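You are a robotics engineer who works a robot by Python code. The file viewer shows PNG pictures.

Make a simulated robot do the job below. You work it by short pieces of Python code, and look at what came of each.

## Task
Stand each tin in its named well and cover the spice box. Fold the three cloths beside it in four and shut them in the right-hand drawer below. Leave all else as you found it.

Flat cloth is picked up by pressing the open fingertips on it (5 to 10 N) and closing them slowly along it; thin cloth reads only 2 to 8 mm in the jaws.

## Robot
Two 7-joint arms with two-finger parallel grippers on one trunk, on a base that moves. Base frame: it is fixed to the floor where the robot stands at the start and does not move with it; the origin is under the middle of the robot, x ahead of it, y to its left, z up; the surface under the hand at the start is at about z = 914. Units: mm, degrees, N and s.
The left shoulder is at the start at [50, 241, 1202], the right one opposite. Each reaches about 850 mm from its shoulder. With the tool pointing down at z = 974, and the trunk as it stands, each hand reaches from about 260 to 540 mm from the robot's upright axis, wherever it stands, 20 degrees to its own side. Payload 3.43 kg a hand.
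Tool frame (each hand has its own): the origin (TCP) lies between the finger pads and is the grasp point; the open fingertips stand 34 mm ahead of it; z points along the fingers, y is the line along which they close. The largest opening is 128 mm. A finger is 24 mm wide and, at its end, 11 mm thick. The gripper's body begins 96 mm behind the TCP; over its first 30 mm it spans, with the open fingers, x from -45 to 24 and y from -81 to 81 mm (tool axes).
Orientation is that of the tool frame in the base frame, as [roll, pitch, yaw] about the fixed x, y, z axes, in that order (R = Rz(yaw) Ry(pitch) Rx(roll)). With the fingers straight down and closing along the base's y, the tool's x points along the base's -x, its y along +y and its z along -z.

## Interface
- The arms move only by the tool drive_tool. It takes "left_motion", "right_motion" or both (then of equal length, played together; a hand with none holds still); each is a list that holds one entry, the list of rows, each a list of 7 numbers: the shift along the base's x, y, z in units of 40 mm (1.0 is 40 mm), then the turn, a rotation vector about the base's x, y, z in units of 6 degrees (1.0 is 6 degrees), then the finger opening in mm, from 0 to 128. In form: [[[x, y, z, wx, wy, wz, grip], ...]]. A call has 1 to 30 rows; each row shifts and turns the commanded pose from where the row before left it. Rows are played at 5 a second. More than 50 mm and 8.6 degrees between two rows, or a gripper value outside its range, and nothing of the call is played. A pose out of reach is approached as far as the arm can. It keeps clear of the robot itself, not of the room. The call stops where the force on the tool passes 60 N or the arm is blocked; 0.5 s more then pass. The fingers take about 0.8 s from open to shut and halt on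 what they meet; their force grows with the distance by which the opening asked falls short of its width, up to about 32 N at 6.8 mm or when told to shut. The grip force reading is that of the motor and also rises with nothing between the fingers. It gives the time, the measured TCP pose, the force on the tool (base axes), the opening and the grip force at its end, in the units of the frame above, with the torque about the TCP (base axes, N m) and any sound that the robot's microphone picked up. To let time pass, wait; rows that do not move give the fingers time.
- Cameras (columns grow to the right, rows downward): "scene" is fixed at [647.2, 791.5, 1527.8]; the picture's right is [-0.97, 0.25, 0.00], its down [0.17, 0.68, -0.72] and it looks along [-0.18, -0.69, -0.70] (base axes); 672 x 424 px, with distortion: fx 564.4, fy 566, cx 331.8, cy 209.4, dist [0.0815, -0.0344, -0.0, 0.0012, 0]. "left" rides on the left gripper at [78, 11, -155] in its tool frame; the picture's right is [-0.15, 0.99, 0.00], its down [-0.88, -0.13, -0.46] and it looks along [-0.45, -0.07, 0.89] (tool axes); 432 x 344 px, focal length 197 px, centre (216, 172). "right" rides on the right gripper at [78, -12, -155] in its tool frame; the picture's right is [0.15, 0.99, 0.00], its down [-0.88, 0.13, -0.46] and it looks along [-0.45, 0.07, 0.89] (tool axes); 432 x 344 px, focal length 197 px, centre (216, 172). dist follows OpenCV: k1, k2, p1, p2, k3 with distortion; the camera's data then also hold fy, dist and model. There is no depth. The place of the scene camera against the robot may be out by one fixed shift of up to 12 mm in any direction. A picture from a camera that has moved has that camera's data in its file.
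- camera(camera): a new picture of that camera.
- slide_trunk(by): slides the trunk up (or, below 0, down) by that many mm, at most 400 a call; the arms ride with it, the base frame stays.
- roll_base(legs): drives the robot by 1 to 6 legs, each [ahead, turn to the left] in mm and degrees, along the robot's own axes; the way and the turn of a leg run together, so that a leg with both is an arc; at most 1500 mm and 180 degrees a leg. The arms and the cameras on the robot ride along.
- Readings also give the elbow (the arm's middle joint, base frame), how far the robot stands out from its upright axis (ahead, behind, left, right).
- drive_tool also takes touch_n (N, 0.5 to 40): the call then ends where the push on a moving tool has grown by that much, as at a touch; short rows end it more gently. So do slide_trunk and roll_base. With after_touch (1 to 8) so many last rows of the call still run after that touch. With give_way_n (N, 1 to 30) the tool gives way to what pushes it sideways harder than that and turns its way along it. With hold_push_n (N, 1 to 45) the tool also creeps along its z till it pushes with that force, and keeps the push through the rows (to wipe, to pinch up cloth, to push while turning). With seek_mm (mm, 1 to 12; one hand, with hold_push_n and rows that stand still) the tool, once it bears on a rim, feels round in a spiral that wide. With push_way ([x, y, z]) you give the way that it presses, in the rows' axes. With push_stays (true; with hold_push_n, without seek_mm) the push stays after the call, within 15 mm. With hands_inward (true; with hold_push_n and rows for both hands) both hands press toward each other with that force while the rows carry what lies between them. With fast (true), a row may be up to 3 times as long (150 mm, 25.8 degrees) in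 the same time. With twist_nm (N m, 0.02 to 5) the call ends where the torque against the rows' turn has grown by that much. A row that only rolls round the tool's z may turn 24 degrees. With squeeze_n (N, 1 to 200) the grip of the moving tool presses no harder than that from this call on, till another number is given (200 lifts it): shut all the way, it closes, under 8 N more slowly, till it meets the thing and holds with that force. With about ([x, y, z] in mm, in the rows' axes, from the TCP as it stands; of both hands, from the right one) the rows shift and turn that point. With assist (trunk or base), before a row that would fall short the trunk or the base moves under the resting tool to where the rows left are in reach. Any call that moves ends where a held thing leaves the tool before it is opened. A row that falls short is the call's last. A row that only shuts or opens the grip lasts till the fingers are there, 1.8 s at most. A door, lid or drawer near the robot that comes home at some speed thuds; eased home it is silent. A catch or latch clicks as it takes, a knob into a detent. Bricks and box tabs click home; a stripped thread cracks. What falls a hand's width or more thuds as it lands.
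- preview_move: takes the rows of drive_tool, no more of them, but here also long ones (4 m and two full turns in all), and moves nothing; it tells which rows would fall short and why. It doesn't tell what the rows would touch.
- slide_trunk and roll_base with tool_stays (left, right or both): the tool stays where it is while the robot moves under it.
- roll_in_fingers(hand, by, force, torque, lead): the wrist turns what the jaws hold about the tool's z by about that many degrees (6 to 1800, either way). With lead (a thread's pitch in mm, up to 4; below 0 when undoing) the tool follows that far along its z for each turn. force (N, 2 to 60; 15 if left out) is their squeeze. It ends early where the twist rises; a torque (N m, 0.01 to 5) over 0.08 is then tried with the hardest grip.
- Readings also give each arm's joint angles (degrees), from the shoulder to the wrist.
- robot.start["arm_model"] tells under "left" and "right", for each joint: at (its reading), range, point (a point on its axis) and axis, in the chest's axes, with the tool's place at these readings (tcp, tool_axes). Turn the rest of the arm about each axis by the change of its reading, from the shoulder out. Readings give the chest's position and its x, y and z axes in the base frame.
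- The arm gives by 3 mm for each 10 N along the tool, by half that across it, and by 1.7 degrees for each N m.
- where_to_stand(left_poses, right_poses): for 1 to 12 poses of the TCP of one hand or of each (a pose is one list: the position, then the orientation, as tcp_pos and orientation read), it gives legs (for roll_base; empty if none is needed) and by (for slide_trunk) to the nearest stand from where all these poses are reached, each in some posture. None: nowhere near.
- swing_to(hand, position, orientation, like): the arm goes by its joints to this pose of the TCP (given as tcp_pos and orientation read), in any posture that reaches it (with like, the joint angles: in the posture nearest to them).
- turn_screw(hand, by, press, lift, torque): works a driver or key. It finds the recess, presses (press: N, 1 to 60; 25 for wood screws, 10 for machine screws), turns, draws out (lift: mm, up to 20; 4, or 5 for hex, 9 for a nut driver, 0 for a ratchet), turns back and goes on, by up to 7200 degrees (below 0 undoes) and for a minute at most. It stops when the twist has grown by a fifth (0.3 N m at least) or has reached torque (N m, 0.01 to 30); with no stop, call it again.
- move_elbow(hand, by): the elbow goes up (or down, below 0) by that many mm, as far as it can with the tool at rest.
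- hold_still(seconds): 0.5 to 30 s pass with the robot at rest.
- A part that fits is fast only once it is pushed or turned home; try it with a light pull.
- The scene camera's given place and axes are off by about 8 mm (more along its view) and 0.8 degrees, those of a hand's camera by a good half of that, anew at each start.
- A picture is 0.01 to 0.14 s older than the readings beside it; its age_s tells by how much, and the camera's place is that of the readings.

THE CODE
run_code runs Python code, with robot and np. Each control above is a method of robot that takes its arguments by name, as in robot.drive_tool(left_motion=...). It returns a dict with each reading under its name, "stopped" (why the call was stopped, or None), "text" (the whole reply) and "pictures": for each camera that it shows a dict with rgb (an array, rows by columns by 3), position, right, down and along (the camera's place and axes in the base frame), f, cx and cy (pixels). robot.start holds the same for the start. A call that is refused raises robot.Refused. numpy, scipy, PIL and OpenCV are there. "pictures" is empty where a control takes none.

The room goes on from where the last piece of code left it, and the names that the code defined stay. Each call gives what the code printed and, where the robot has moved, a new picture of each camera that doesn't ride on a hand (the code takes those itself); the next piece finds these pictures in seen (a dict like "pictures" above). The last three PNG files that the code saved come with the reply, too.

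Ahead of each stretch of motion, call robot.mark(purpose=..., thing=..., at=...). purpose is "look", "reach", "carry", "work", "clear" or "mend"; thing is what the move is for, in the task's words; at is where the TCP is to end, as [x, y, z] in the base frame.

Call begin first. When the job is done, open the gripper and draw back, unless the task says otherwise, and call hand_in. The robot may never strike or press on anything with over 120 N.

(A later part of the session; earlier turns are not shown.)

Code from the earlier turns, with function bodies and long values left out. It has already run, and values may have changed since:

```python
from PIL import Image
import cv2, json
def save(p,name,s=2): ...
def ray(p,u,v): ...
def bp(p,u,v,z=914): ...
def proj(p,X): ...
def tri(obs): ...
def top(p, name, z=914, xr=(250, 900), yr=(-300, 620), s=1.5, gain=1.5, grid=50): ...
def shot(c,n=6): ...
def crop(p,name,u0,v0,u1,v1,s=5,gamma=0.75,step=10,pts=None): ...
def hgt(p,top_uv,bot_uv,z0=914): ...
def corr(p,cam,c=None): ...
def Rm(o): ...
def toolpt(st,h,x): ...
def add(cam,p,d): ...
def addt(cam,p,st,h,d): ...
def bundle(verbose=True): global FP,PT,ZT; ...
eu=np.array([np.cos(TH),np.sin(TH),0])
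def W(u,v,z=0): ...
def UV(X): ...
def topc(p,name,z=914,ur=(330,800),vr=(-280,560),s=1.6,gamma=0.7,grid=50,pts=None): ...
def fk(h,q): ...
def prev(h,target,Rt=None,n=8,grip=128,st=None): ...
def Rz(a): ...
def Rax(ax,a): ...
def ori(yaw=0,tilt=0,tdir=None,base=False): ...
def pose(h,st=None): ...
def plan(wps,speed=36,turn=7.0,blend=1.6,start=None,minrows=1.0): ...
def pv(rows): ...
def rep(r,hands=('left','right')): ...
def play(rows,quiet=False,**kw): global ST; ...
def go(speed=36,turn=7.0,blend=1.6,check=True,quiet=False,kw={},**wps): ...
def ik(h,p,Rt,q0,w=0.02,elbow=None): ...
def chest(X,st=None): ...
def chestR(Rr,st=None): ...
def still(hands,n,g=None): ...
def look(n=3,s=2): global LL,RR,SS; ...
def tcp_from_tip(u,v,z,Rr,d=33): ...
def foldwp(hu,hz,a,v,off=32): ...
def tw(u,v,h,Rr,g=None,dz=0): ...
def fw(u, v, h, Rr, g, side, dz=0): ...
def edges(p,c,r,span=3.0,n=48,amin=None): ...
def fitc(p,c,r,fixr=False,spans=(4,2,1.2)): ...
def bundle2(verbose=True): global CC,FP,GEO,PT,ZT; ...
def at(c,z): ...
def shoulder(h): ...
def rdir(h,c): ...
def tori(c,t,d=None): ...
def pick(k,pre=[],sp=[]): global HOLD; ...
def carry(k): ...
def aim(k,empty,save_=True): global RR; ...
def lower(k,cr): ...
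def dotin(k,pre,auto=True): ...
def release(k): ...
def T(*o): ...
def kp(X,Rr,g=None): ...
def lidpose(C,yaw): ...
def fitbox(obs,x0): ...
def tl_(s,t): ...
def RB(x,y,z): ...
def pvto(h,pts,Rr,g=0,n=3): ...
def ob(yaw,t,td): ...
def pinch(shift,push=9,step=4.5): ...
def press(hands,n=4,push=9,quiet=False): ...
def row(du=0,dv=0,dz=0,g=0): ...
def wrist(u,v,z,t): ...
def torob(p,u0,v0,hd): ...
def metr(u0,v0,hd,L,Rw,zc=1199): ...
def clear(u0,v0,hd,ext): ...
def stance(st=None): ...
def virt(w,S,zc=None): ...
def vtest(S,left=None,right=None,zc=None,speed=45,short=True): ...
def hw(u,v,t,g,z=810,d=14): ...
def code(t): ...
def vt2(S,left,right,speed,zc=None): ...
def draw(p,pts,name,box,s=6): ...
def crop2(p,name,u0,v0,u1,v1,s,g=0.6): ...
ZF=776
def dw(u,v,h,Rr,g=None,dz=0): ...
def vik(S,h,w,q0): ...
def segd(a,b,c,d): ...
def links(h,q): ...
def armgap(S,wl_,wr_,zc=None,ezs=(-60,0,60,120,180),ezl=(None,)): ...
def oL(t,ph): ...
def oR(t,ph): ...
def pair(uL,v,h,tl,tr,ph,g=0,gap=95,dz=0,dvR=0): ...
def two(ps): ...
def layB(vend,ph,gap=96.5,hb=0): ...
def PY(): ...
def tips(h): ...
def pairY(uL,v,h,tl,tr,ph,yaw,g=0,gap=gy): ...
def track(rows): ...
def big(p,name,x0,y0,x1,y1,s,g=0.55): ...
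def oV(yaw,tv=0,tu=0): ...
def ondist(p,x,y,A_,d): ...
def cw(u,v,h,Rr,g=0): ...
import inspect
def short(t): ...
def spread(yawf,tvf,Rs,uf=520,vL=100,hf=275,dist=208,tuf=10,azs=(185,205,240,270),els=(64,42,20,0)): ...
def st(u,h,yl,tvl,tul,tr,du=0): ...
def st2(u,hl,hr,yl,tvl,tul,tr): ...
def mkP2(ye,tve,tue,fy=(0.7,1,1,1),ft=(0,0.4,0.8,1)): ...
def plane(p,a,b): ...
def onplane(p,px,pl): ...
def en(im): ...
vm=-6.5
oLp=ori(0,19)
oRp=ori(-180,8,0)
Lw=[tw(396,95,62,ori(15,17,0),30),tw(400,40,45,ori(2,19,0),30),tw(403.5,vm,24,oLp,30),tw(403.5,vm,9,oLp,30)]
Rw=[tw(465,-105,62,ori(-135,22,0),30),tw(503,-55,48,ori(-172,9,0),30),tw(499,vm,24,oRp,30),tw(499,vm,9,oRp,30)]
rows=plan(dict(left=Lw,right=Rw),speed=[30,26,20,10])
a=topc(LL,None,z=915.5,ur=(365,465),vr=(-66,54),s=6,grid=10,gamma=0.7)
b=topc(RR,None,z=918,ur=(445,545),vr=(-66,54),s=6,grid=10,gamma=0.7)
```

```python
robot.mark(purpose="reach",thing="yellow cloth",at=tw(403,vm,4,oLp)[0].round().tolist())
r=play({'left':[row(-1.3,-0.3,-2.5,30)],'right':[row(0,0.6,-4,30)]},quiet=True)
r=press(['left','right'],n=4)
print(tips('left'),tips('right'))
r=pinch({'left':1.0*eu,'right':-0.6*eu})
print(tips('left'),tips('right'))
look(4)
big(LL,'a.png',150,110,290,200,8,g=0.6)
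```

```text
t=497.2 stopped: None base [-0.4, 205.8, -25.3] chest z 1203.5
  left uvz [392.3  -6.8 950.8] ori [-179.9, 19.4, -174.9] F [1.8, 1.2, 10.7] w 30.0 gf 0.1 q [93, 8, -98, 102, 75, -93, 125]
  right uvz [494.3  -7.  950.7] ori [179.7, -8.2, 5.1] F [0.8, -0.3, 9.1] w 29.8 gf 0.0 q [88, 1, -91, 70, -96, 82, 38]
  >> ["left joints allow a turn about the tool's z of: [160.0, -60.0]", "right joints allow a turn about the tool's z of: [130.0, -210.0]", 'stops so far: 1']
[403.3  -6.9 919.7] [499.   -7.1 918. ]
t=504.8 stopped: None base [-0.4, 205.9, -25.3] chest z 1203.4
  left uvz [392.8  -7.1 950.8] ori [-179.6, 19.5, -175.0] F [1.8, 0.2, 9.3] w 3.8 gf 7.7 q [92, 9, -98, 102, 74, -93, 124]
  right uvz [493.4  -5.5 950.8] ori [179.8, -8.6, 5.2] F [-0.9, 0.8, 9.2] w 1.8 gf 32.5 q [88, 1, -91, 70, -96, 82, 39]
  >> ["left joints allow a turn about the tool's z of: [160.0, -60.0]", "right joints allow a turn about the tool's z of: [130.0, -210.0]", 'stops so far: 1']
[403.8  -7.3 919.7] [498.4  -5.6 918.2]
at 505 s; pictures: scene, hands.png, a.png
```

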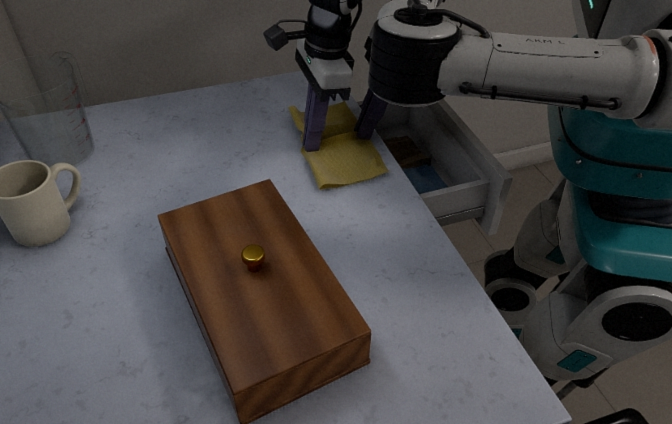

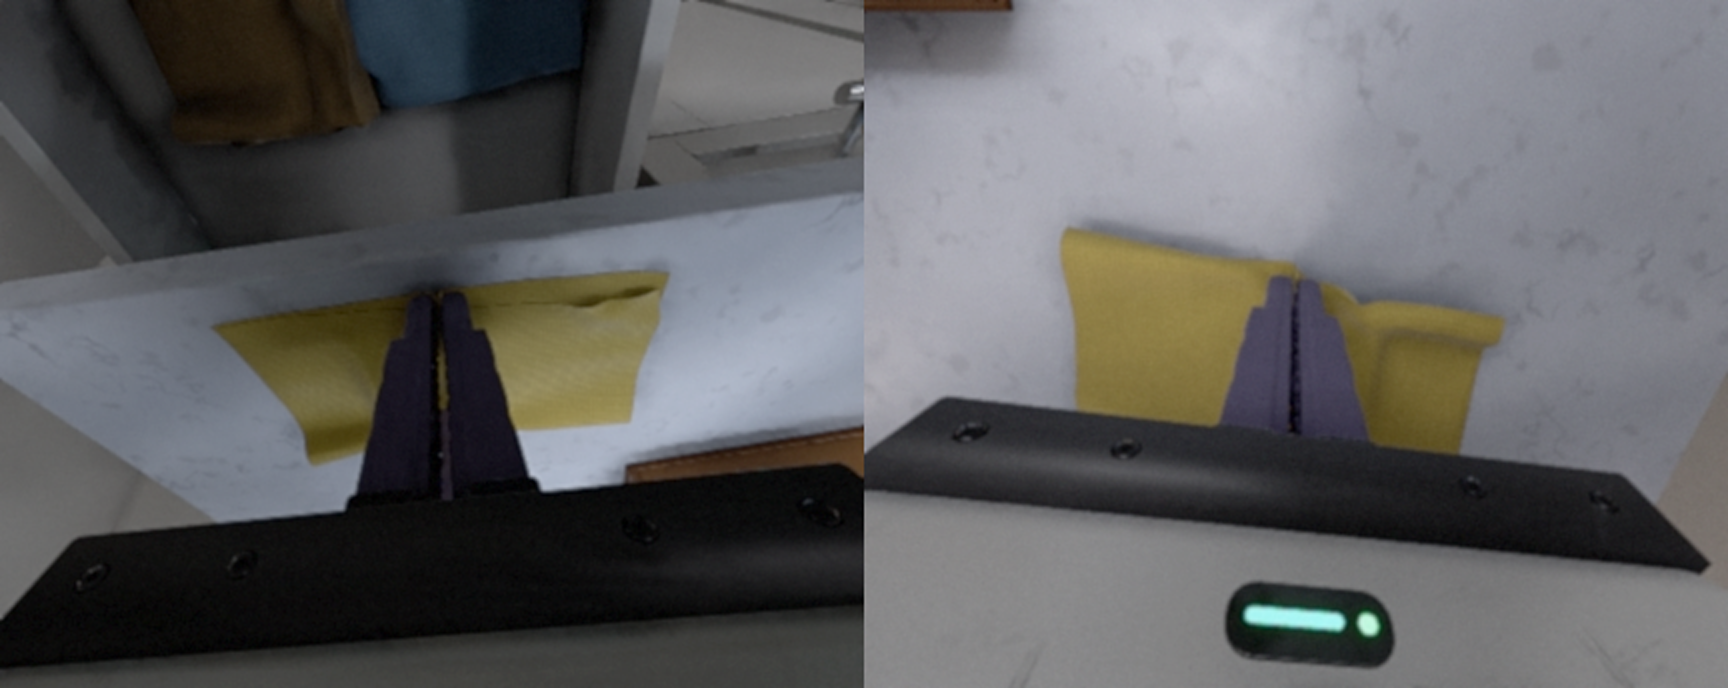

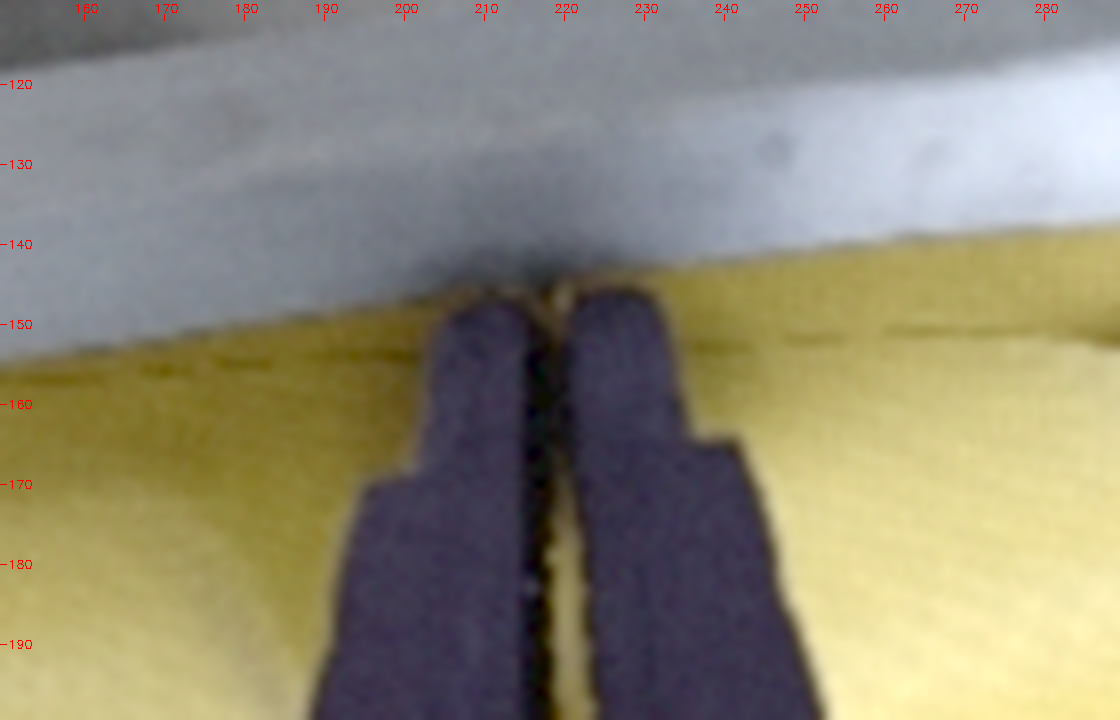

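```python
robot.mark(purpose="work",thing="yellow cloth",at=tw(404,vm,136,oLp)[0].round().tolist())
r=go(left=[tw(403.8,-7,16,oLp,0,dz=4),tw(403.8,-7,52,ori(0,17),0,dz=4)],right=[tw(498.4,-6,15,oRp,0,dz=4),tw(498.6,-6.5,51,oRp,0,dz=4)],speed=[7,13],blend=1.2)
look(4)
big(SS,'b.png',270,60,420,205,6,g=0.9)
print(tips('left'),tips('right'))
```

```text
t=506.7 stopped: None base [-0.4, 205.9, -25.3] chest z 1203.3
  left uvz [394.8  -6.7 996.9] ori [179.6, 16.7, -175.3] F [2.2, 1.5, 0.1] w 3.5 gf 7.6 q [96, 10, -92, 101, 81, -96, 120]
  right uvz [494.7  -7.6 996.3] ori [-179.8, -7.4, 4.8] F [0.0, -0.9, -0.9] w 1.8 gf 32.5 q [92, 1, -88, 69, -93, 86, 38]
  >> ["left joints allow a turn about the tool's z of: [150.0, -50.0]", "right joints allow a turn about the tool's z of: [130.0, -210.0]", 'stops so far: 1']
[404.3  -6.6 965.3] [499.   -7.5 963.6]
at 507 s; pictures: scene, hands.png, b.png
```

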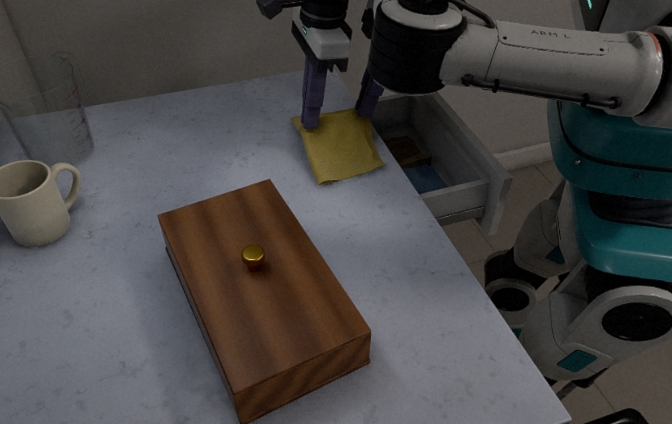

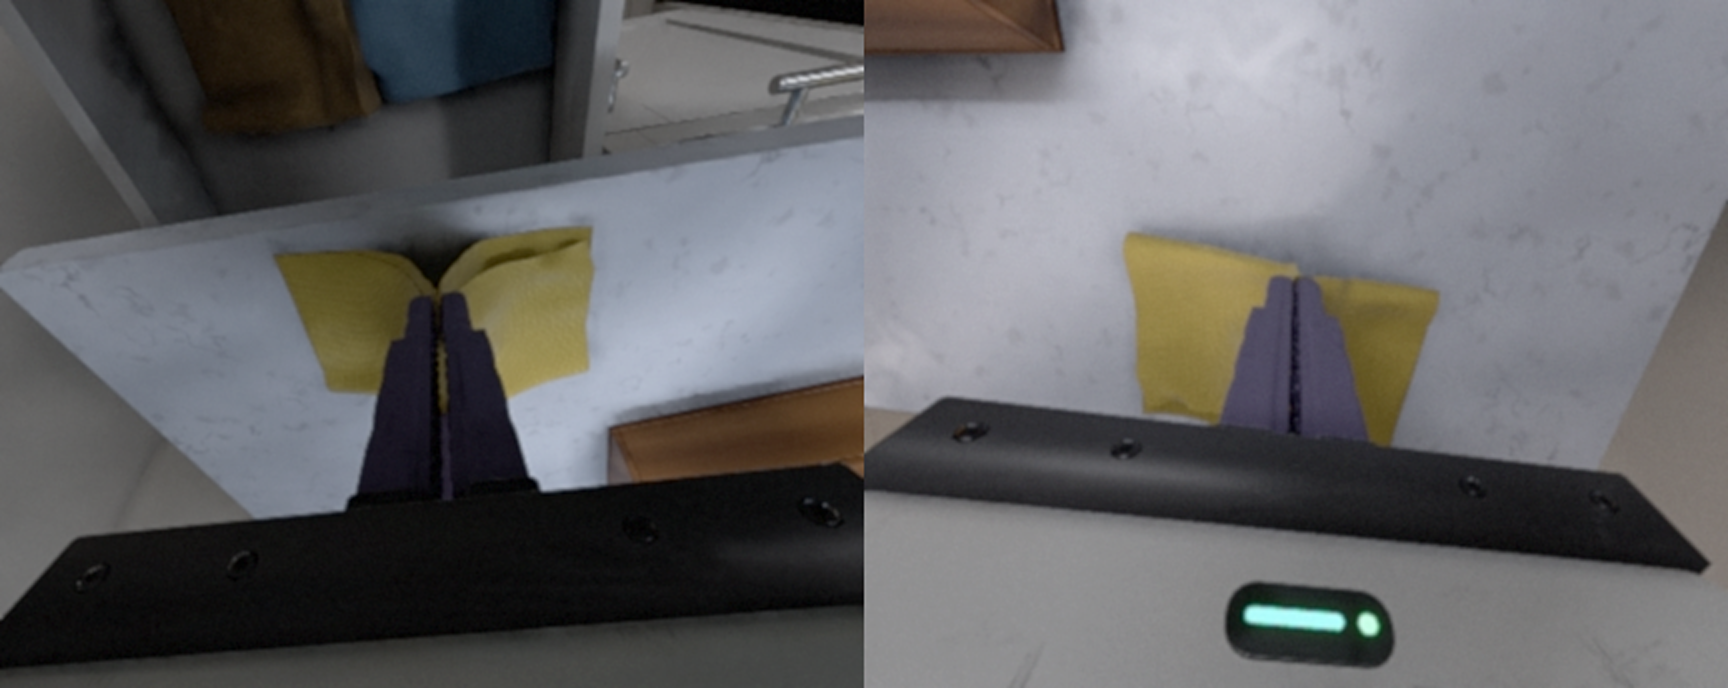

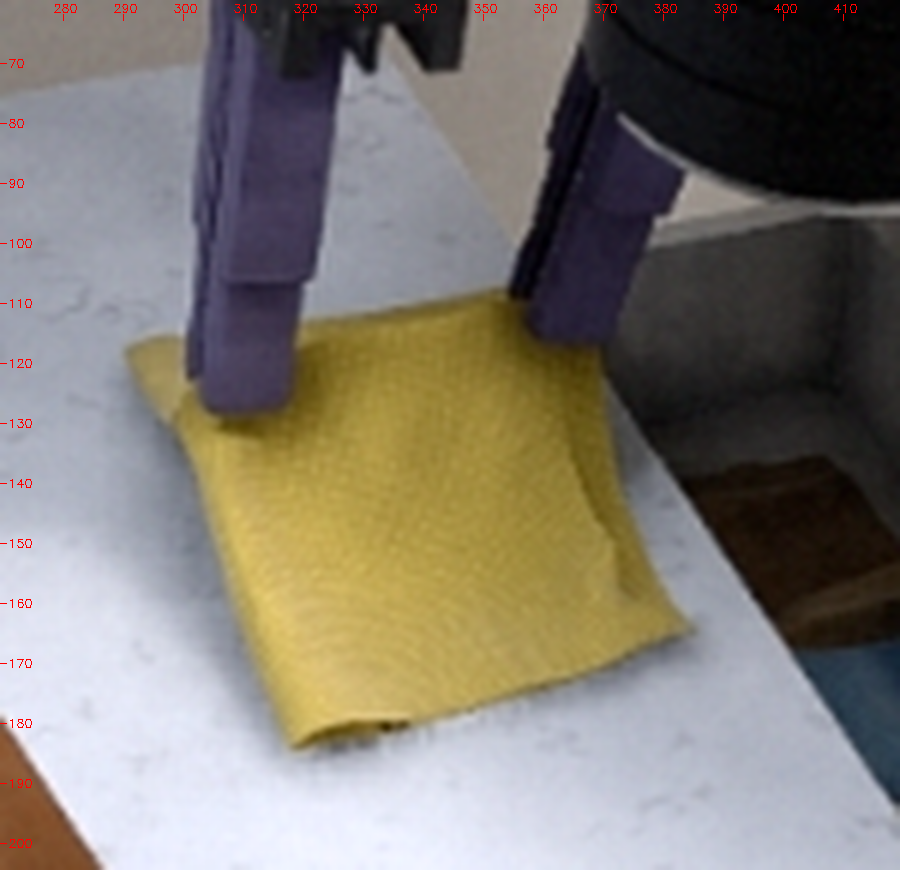

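```python
r=go(left=[tw(403.8,-7,139,ori(0,15),0)],right=[tw(498.8,-6.5,138,ori(-180,7,0),0)],speed=18,blend=1.5)
look(4)
big(SS,'b.png',270,20,420,175,6,g=0.9)
print(tips('left'),tips('right'),stance())
```

```text
t=508.5 stopped: None base [-0.4, 205.9, -25.3] chest z 1201.9
  left uvz [ 395.3   -6.9 1085.3] ori [179.8, 15.0, -174.7] F [1.7, -0.6, -1.0] w 3.5 gf 7.4 q [107, 10, -88, 96, 94, -100, 116]
  right uvz [ 494.8   -6.5 1085.1] ori [179.7, -7.2, 4.9] F [0.0, 0.1, -0.4] w 1.8 gf 31.8 q [101, -1, -84, 64, -87, 95, 35]
  >> ["left joints allow a turn about the tool's z of: [140.0, -50.0]", "right joints allow a turn about the tool's z of: [130.0, -200.0]", 'stops so far: 1']
[ 403.9   -6.7 1053.4] [ 499.    -6.7 1052.4] (17.65430413831271, 205.14213498302087, -30.330000000000002)
at 510 s; pictures: scene, hands.png, b.png
```

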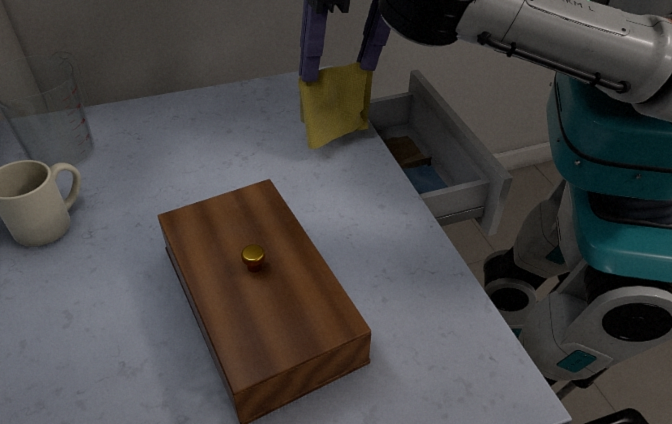

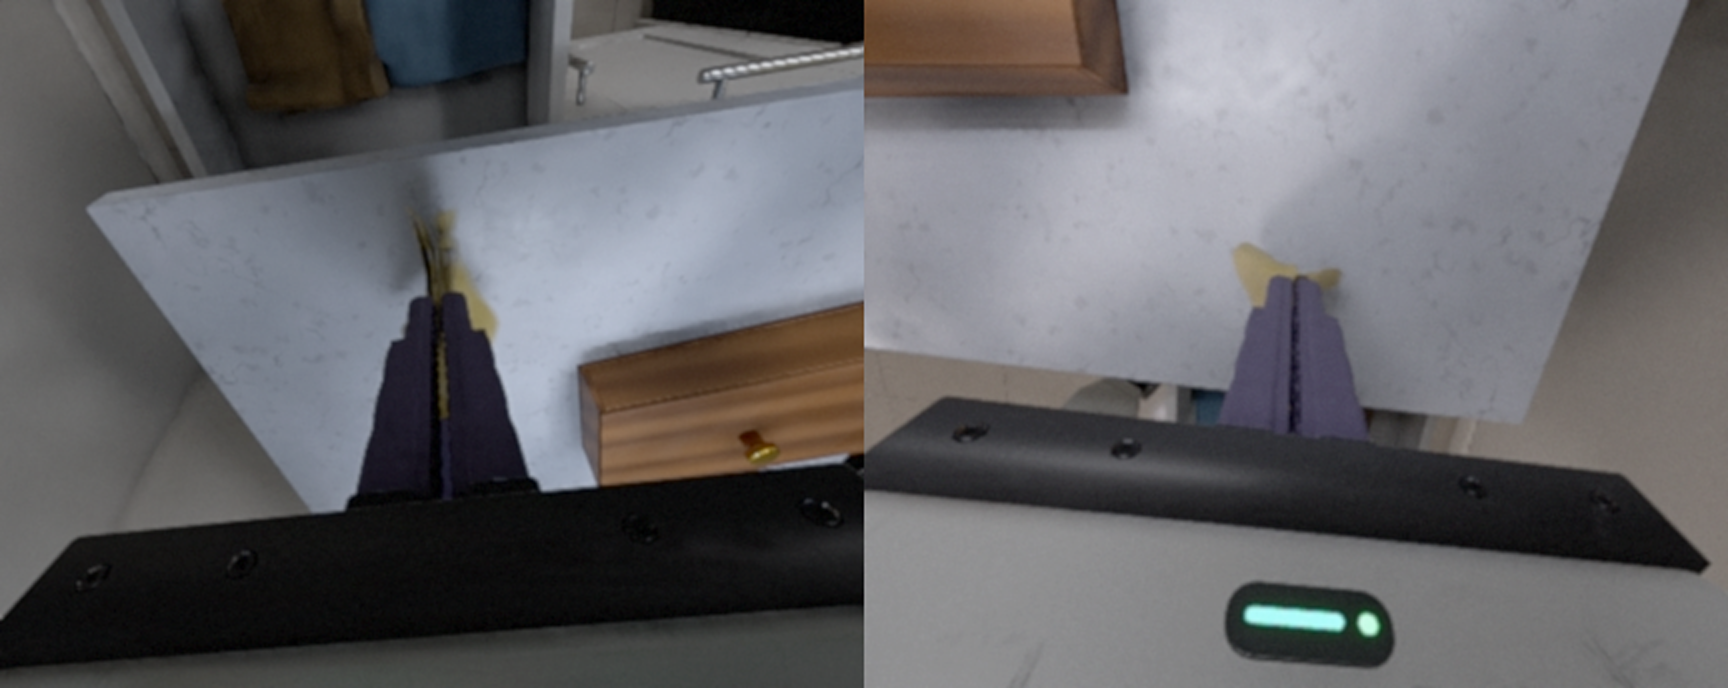

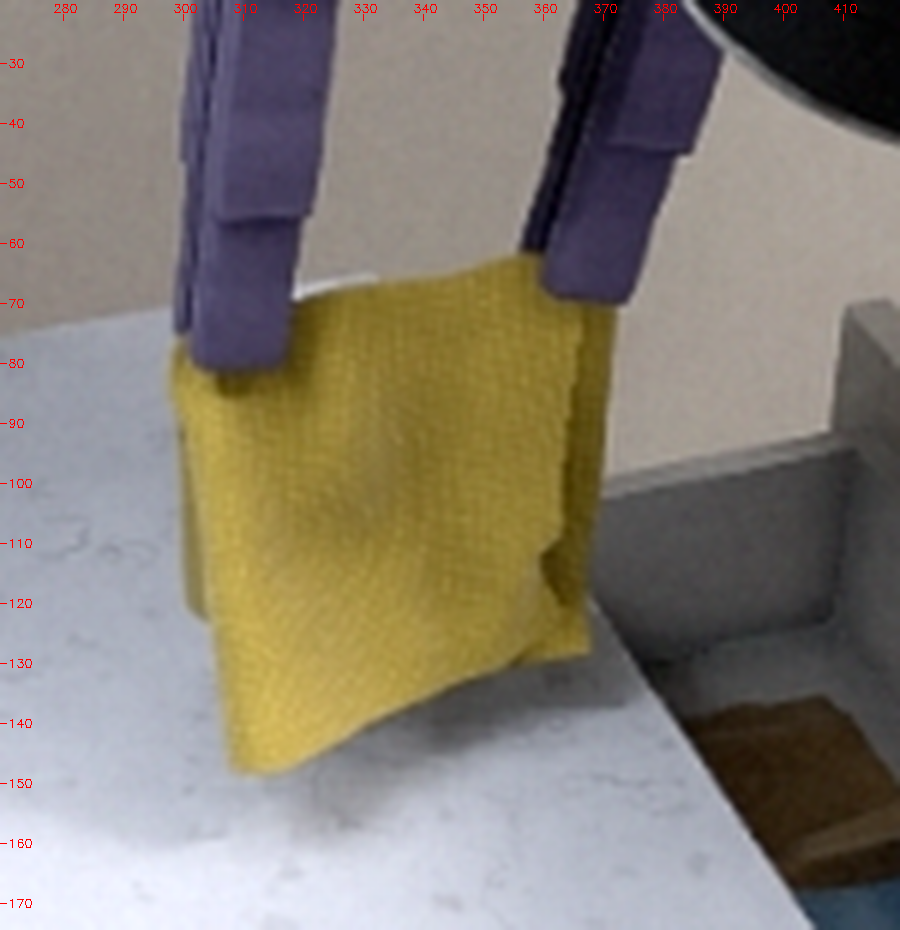

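```python
gp=95.2
PA=[pair(305,85,272,13,5,3,gap=gp),pair(256,130,260,9,2,6,gap=gp),pair(250,168,198,9,2,6,gap=gp),pair(249,175,148,9,2,4,gap=gp)]
PB=[pair(247,125,132,9,2,5,gap=gp),pair(247,85,108,9,2,7,gap=gp),pair(247,45,75,9,2,9,gap=gp)]
PC=[pair(250,10,50,9,2,10,gap=gp),pair(250,-26,25,9,2,10,gap=gp)]
S=(17.65-60*0.863,205.14+60*0.505,-30.33); print(S, clear(*S,229))
d=two(PA+PB+PC)
print(vt2(S,d['left'],d['right'],30))
topc(LL,'a.png',z=ZF+6,ur=(190,420),vr=(-210,130),s=3,grid=25,gamma=0.5)
```

```text
(-34.13, 235.44, -30.33) 115.96567473617918
ok/17
at 510 s; pictures: scene, a.png
```

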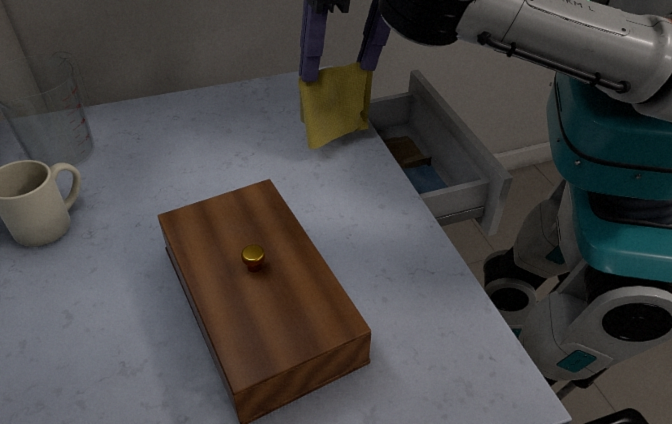

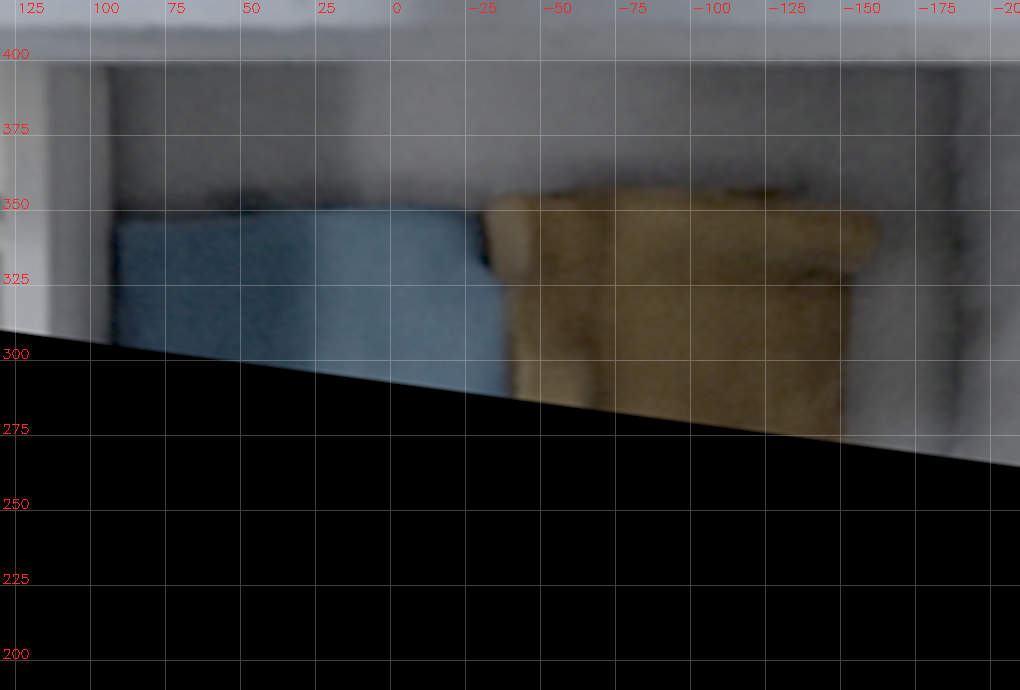

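```python
robot.mark(purpose="carry",thing="yellow cloth",at=PC[-1][0][0].round().tolist())
ST=robot.roll_base(legs=[[-60,0]]); print(ST['stopped'],stance(),tips('left'),tips('right'))
rows=plan(two(PA),speed=[22,22,20,16]); print(pv(rows)); print(track(rows))
r=go(**two(PA),speed=[22,22,20,16])
look(4)
print(tips('left'),tips('right'))
```

```text
None (-34.71567869508781, 231.73621135407265, -29.93) [ 353.2   22.9 1052.9] [ 448.4   23.1 1051.7]
every row is in reach
[(95.2, [444.0, 29.0, 1051.0]), (95.2, [432.0, 44.0, 1050.0]), (95.2, [418.0, 62.0, 1049.0]), (95.2, [404.0, 79.0, 1048.0]), (95.2, [389.0, 95.0, 1045.0]), (95.2, [373.0, 110.0, 1041.0]), (95.2, [358.0, 125.0, 1036.0]), (95.2, [350.0, 137.0, 1024.0]), (95.2, [348.0, 147.0, 1008.0]), (95.2, [347.0, 158.0, 991.0]), (95.2, [346.0, 166.0, 974.0]), (95.2, [345.0, 170.0, 958.0]), (95.2, [345.0, 172.0, 943.0]), (95.2, [344.0, 174.0, 929.0]), (95.2, [344.0, 175.0, 924.0])]
t=515.3 stopped: None base [-55.1, 227.9, -24.9] chest z 1201.6
  left uvz [243.2 172.8 957.7] ori [175.8, 9.1, -175.8] F [0.6, 0.7, 0.1] w 3.5 gf 7.4 q [99, 21, -100, 135, 89, -89, 144]
  right uvz [343.2 172.5 957.2] ori [-176.0, -2.0, 4.8] F [0.5, 0.9, 0.5] w 1.8 gf 31.5 q [89, -8, -91, 86, -90, 84, 63]
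  >> ["left joints allow a turn about the tool's z of: [150.0, -30.0]", "right joints allow a turn about the tool's z of: [110.0, -230.0]", 'stops so far: 1']
[248.4 175.2 925.2] [344.4 174.8 924.3]
at 516 s; pictures: scene, hands.png
```

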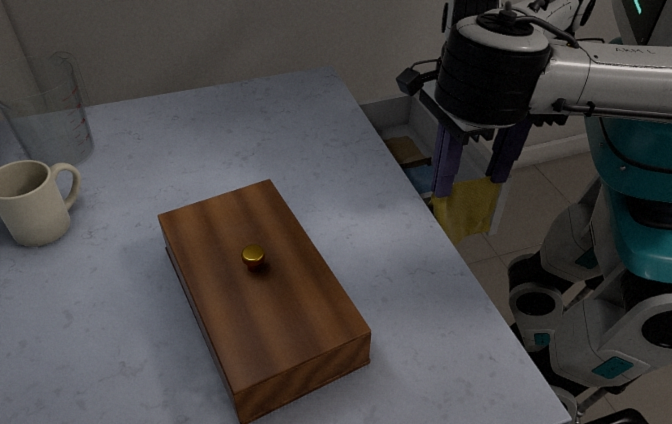

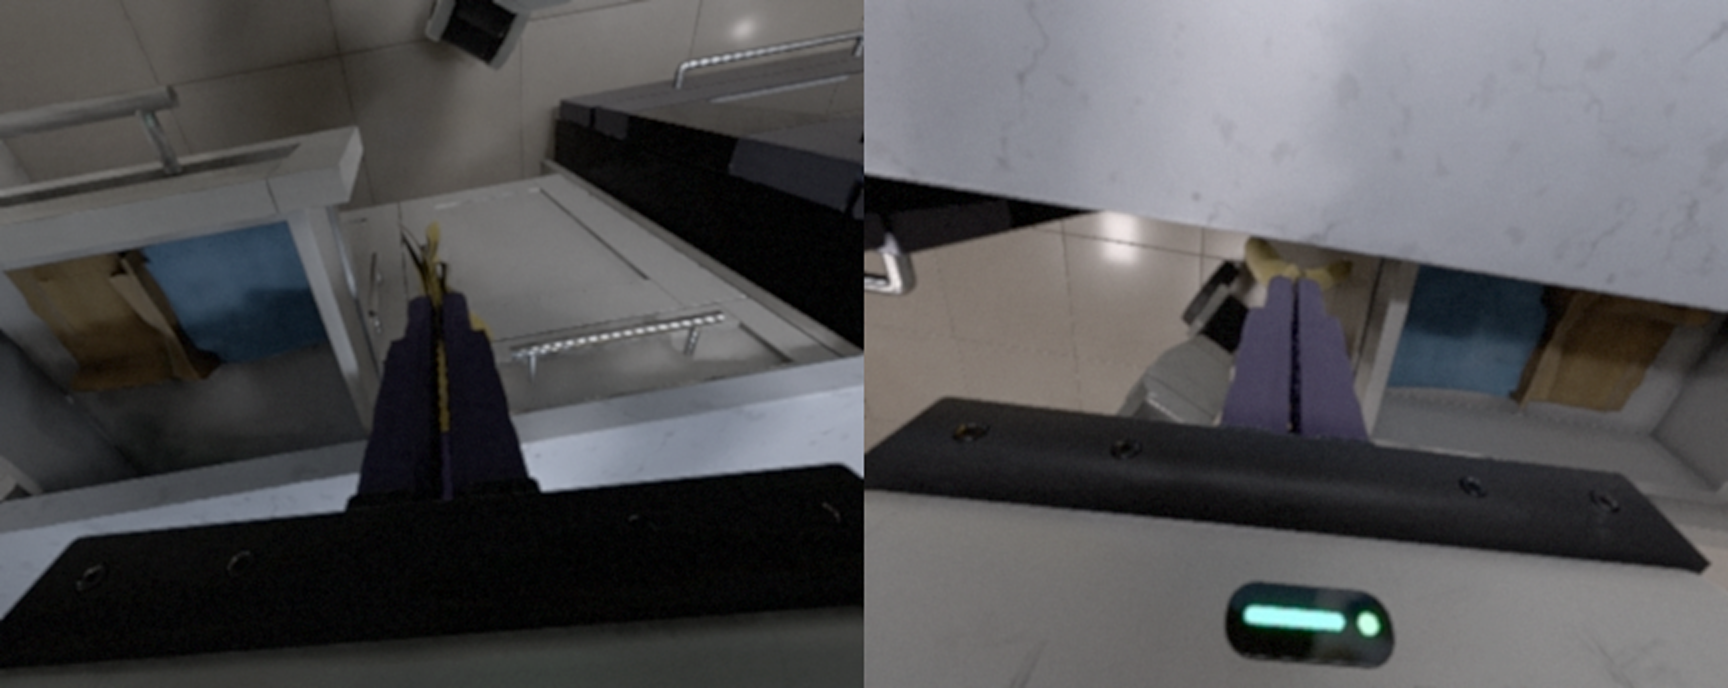

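```python
r=go(**two(PB),speed=[14,14,14])
look(4)
print(tips('left'),tips('right'))
big(SS,'b.png',380,130,520,250,7,g=0.7)
```

```text
t=518.6 stopped: None base [-55.1, 227.9, -24.9] chest z 1201.3
  left uvz [241.7  40.3 884.3] ori [171.3, 9.0, -176.0] F [2.0, 1.5, 0.1] w 3.5 gf 7.5 q [90, -2, -105, 99, 86, -87, 132]
  right uvz [341.2  39.6 883.7] ori [-170.9, -2.2, 4.7] F [0.7, 1.1, 0.7] w 1.8 gf 31.9 q [81, 15, -95, 92, -94, 75, 47]
  >> ["left joints allow a turn about the tool's z of: [140.0, -40.0]", "right joints allow a turn about the tool's z of: [120.0, -210.0]", 'stops so far: 1']
[246.9  45.2 852.1] [342.5  44.9 851.1]
at 519 s; pictures: scene, hands.png, b.png
```

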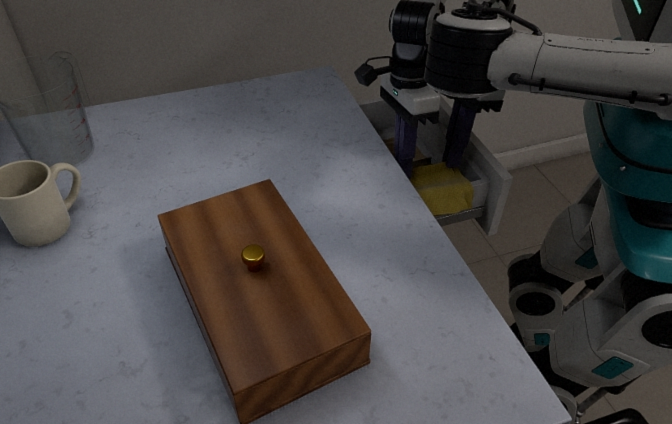

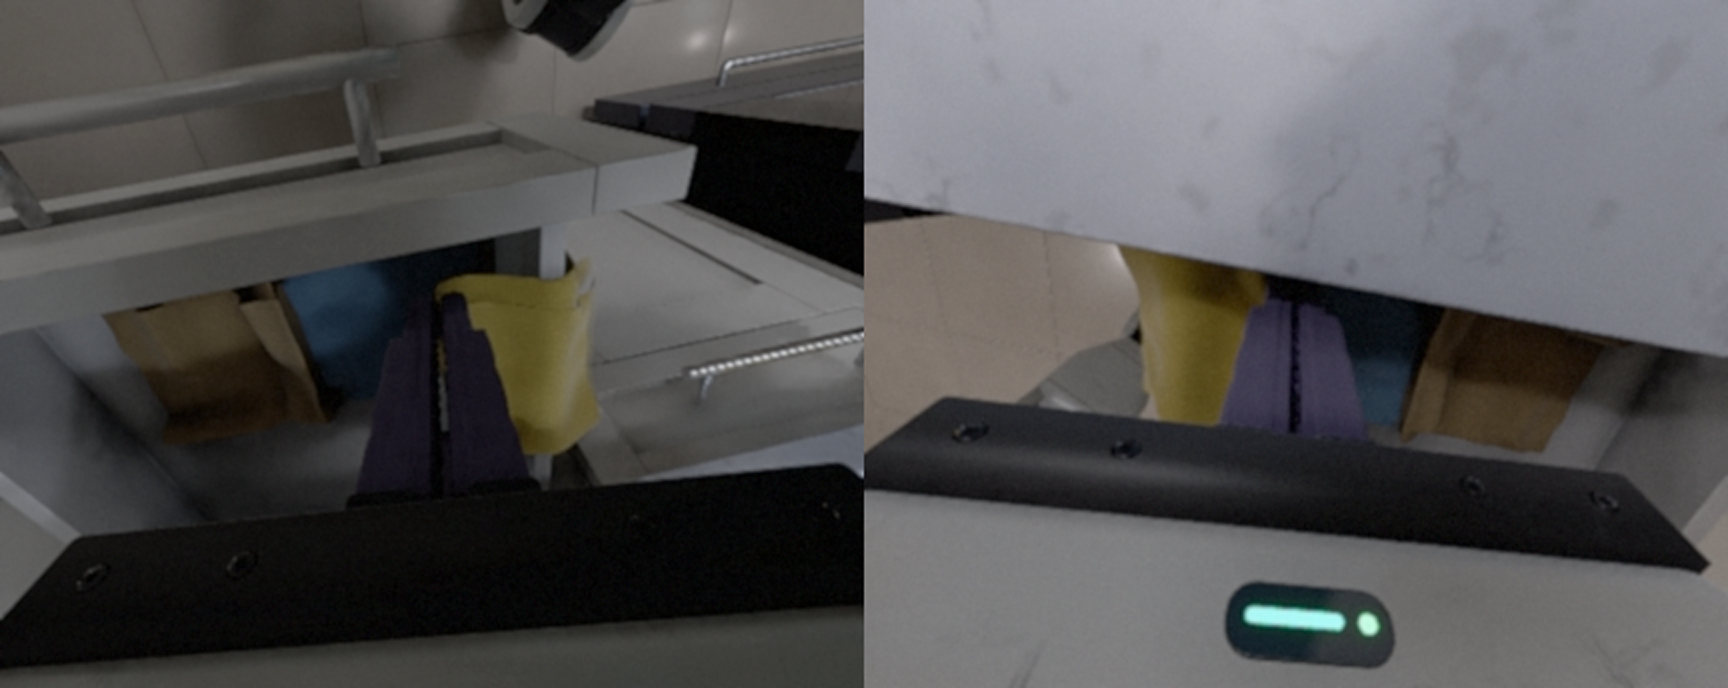

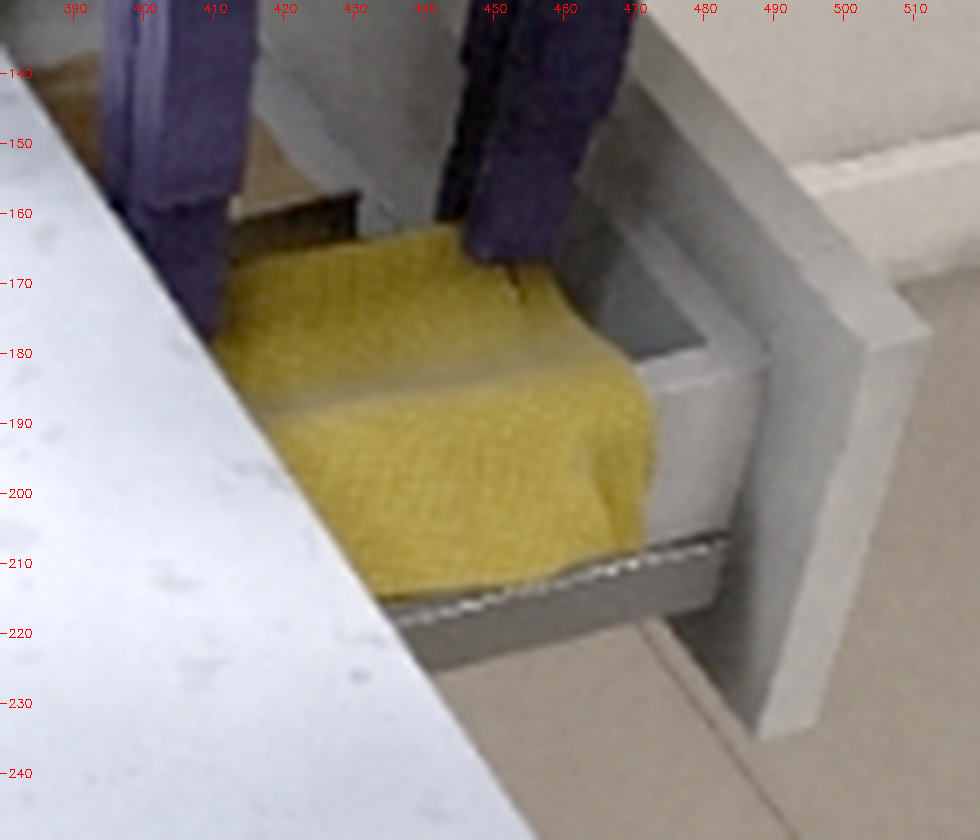

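```python
r=go(**two(PC),speed=[13,12])
look(6)
print(tips('left'),tips('right'))
big(SS,'b.png',380,130,520,250,7,g=0.7)
big(LL,'a.png',150,110,330,250,6,g=0.5)
```

```text
t=521.4 stopped: None base [-55.1, 227.9, -24.9] chest z 1200.9
  left uvz [245.5 -31.7 834.5] ori [169.7, 8.7, -176.7] F [2.4, 1.0, -0.6] w 3.5 gf 8.0 q [83, -15, -109, 73, 86, -85, 120]
  right uvz [344.  -31.4 833.9] ori [-170.4, -1.9, 4.7] F [0.0, 1.0, 0.3] w 1.8 gf 31.9 q [77, 22, -96, 86, -95, 71, 34]
  >> ["left joints allow a turn about the tool's z of: [140.0, -50.0]", "right joints allow a turn about the tool's z of: [130.0, -200.0]", 'stops so far: 1']
[250.5 -26.  802.4] [345.1 -25.9 801.4]
at 521 s; pictures: scene, hands.png, b.png, a.png
```

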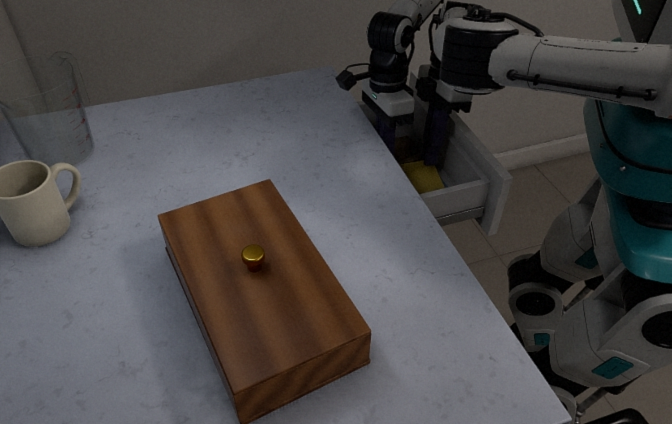

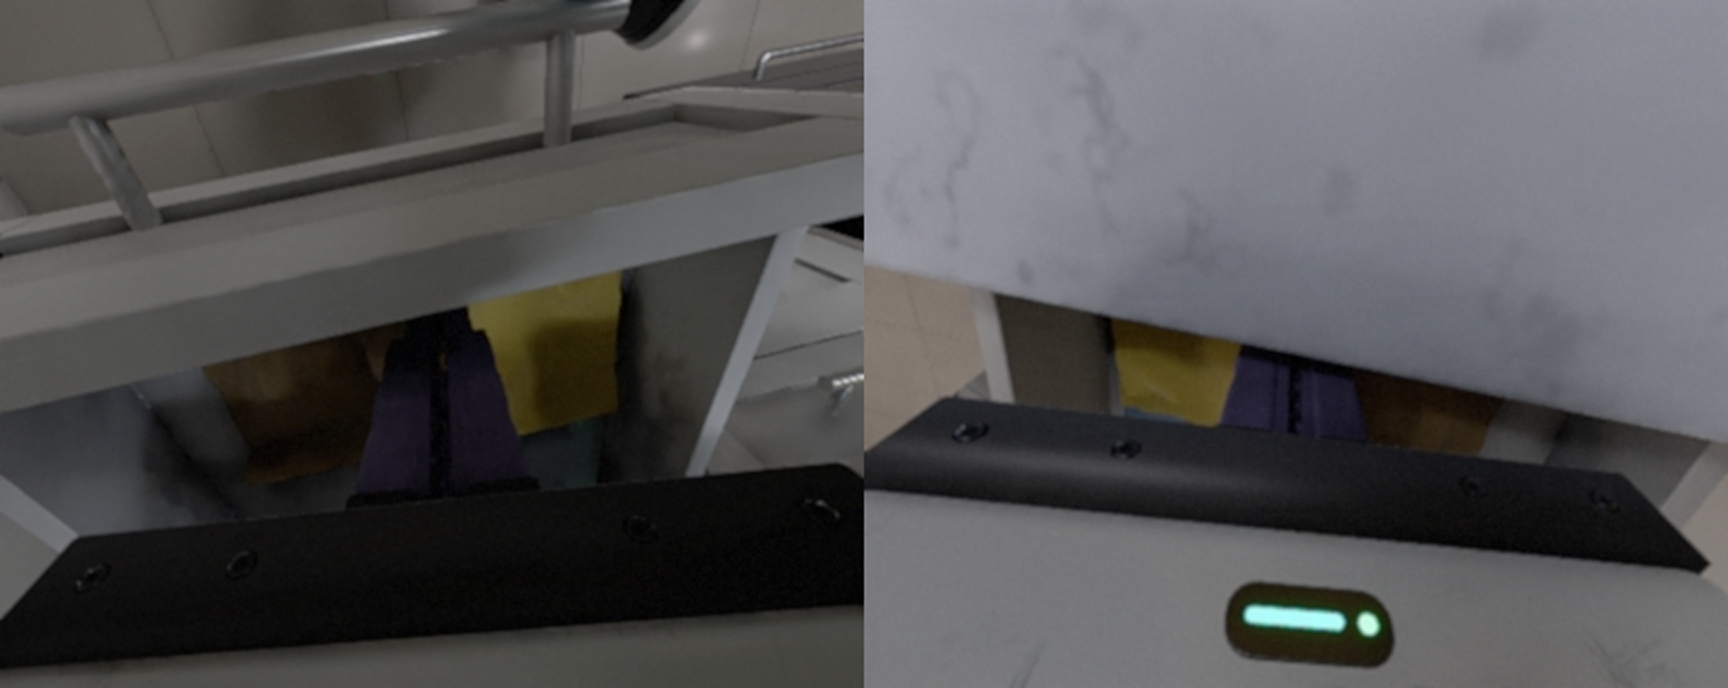

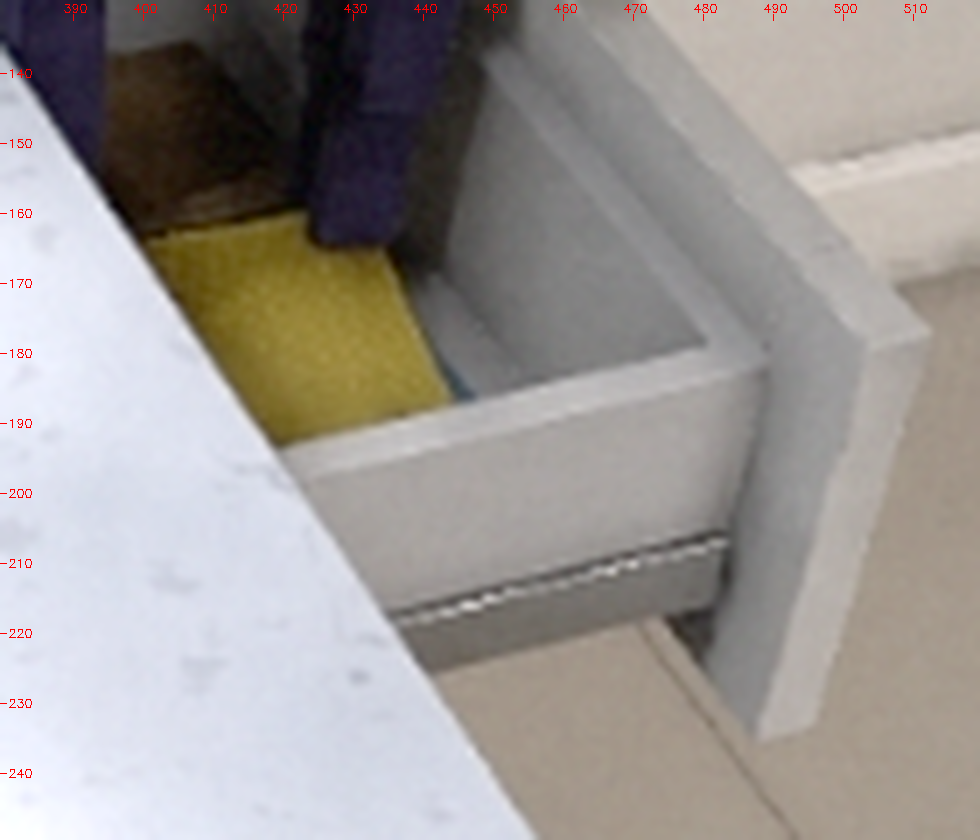

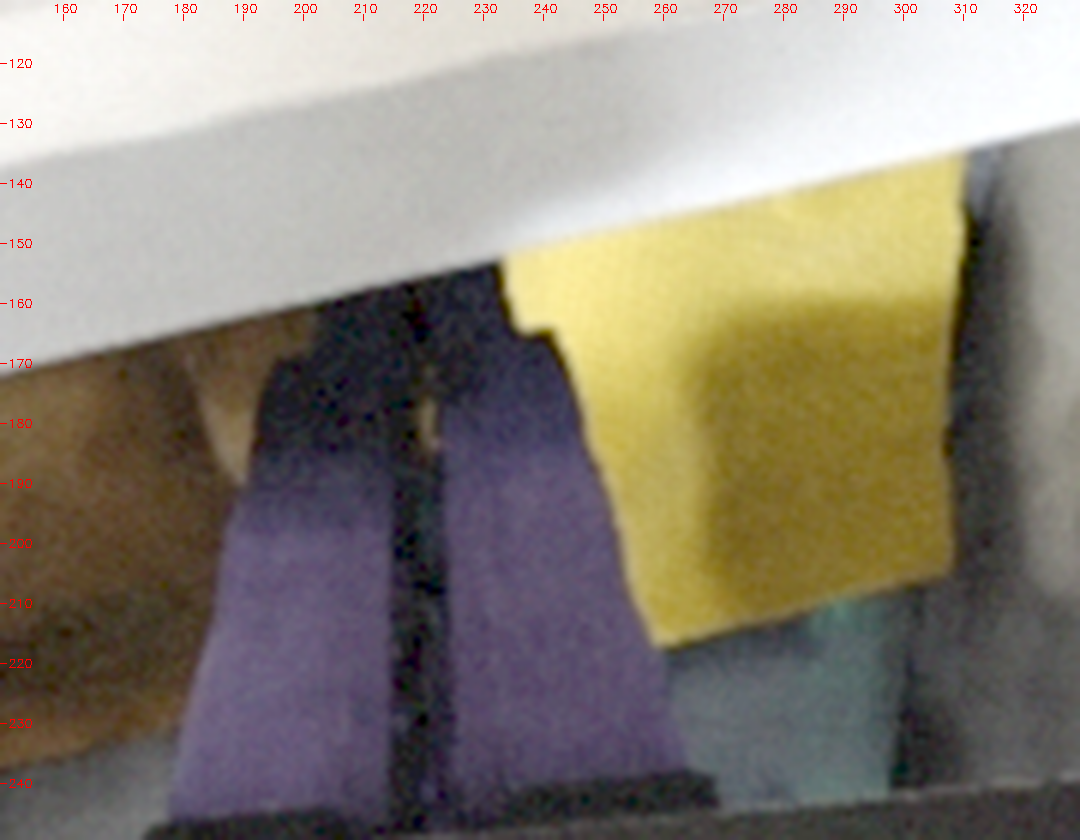

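```python
a=topc(LL,None,z=ZF+14,ur=(200,400),vr=(-80,130),s=3.5,grid=25,gamma=0.5)
b=topc(RR,None,z=ZF+14,ur=(200,400),vr=(-80,130),s=3.5,grid=25,gamma=0.5)
Image.fromarray(np.concatenate([a,b],1)).save('c.png')
robot.mark(purpose="clear",thing="yellow cloth",at=pair(250,-40,150,9,2,6,g=13,gap=gp)[0][0].round().tolist())
r=go(**two([pair(250,-22,25,9,2,10,g=13,gap=gp),pair(250,-22,25.5,9,2,10,g=13,gap=gp)]),speed=6,blend=1,quiet=True)
PD=[pair(250,-22,33,9,2,10,g=13,gap=gp),pair(250,-42,34,9,2,10,g=13,gap=gp),pair(248,-44,90,9,2,8,g=13,gap=gp+1),pair(244,-40,165,11,2,5,g=13,gap=gp+4)]
r=go(**two(PD),speed=[8,10,22,28],blend=1.2)
look(8)
a=topc(LL,None,z=ZF+14,ur=(200,400),vr=(-200,130),s=2.7,grid=25,gamma=0.5)
b=topc(RR,None,z=ZF+14,ur=(200,400),vr=(-200,130),s=2.7,grid=25,gamma=0.5)
Image.fromarray(np.concatenate([a,b],1)).save('a.png')
big(SS,'b.png',370,110,510,230,7,g=0.6)
```

```text
t=524.9 stopped: None base [-55.1, 227.9, -24.9] chest z 1202.5
  left uvz [237.4 -43.5 974.2] ori [174.7, 11.2, -175.7] F [2.7, -0.7, 0.1] w 12.5 gf 0.0 q [97, -12, -96, 83, 92, -94, 125]
  right uvz [342.  -42.6 974.1] ori [-174.9, -1.7, 4.8] F [1.4, -0.3, 0.2] w 12.8 gf 0.1 q [91, 23, -90, 92, -86, 86, 39]
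  >> ["left joints allow a turn about the tool's z of: [170.0, -50.0]", "right joints allow a turn about the tool's z of: [130.0, -210.0]", 'stops so far: 1']
at 525 s; pictures: scene, hands.png, a.png, b.png
```

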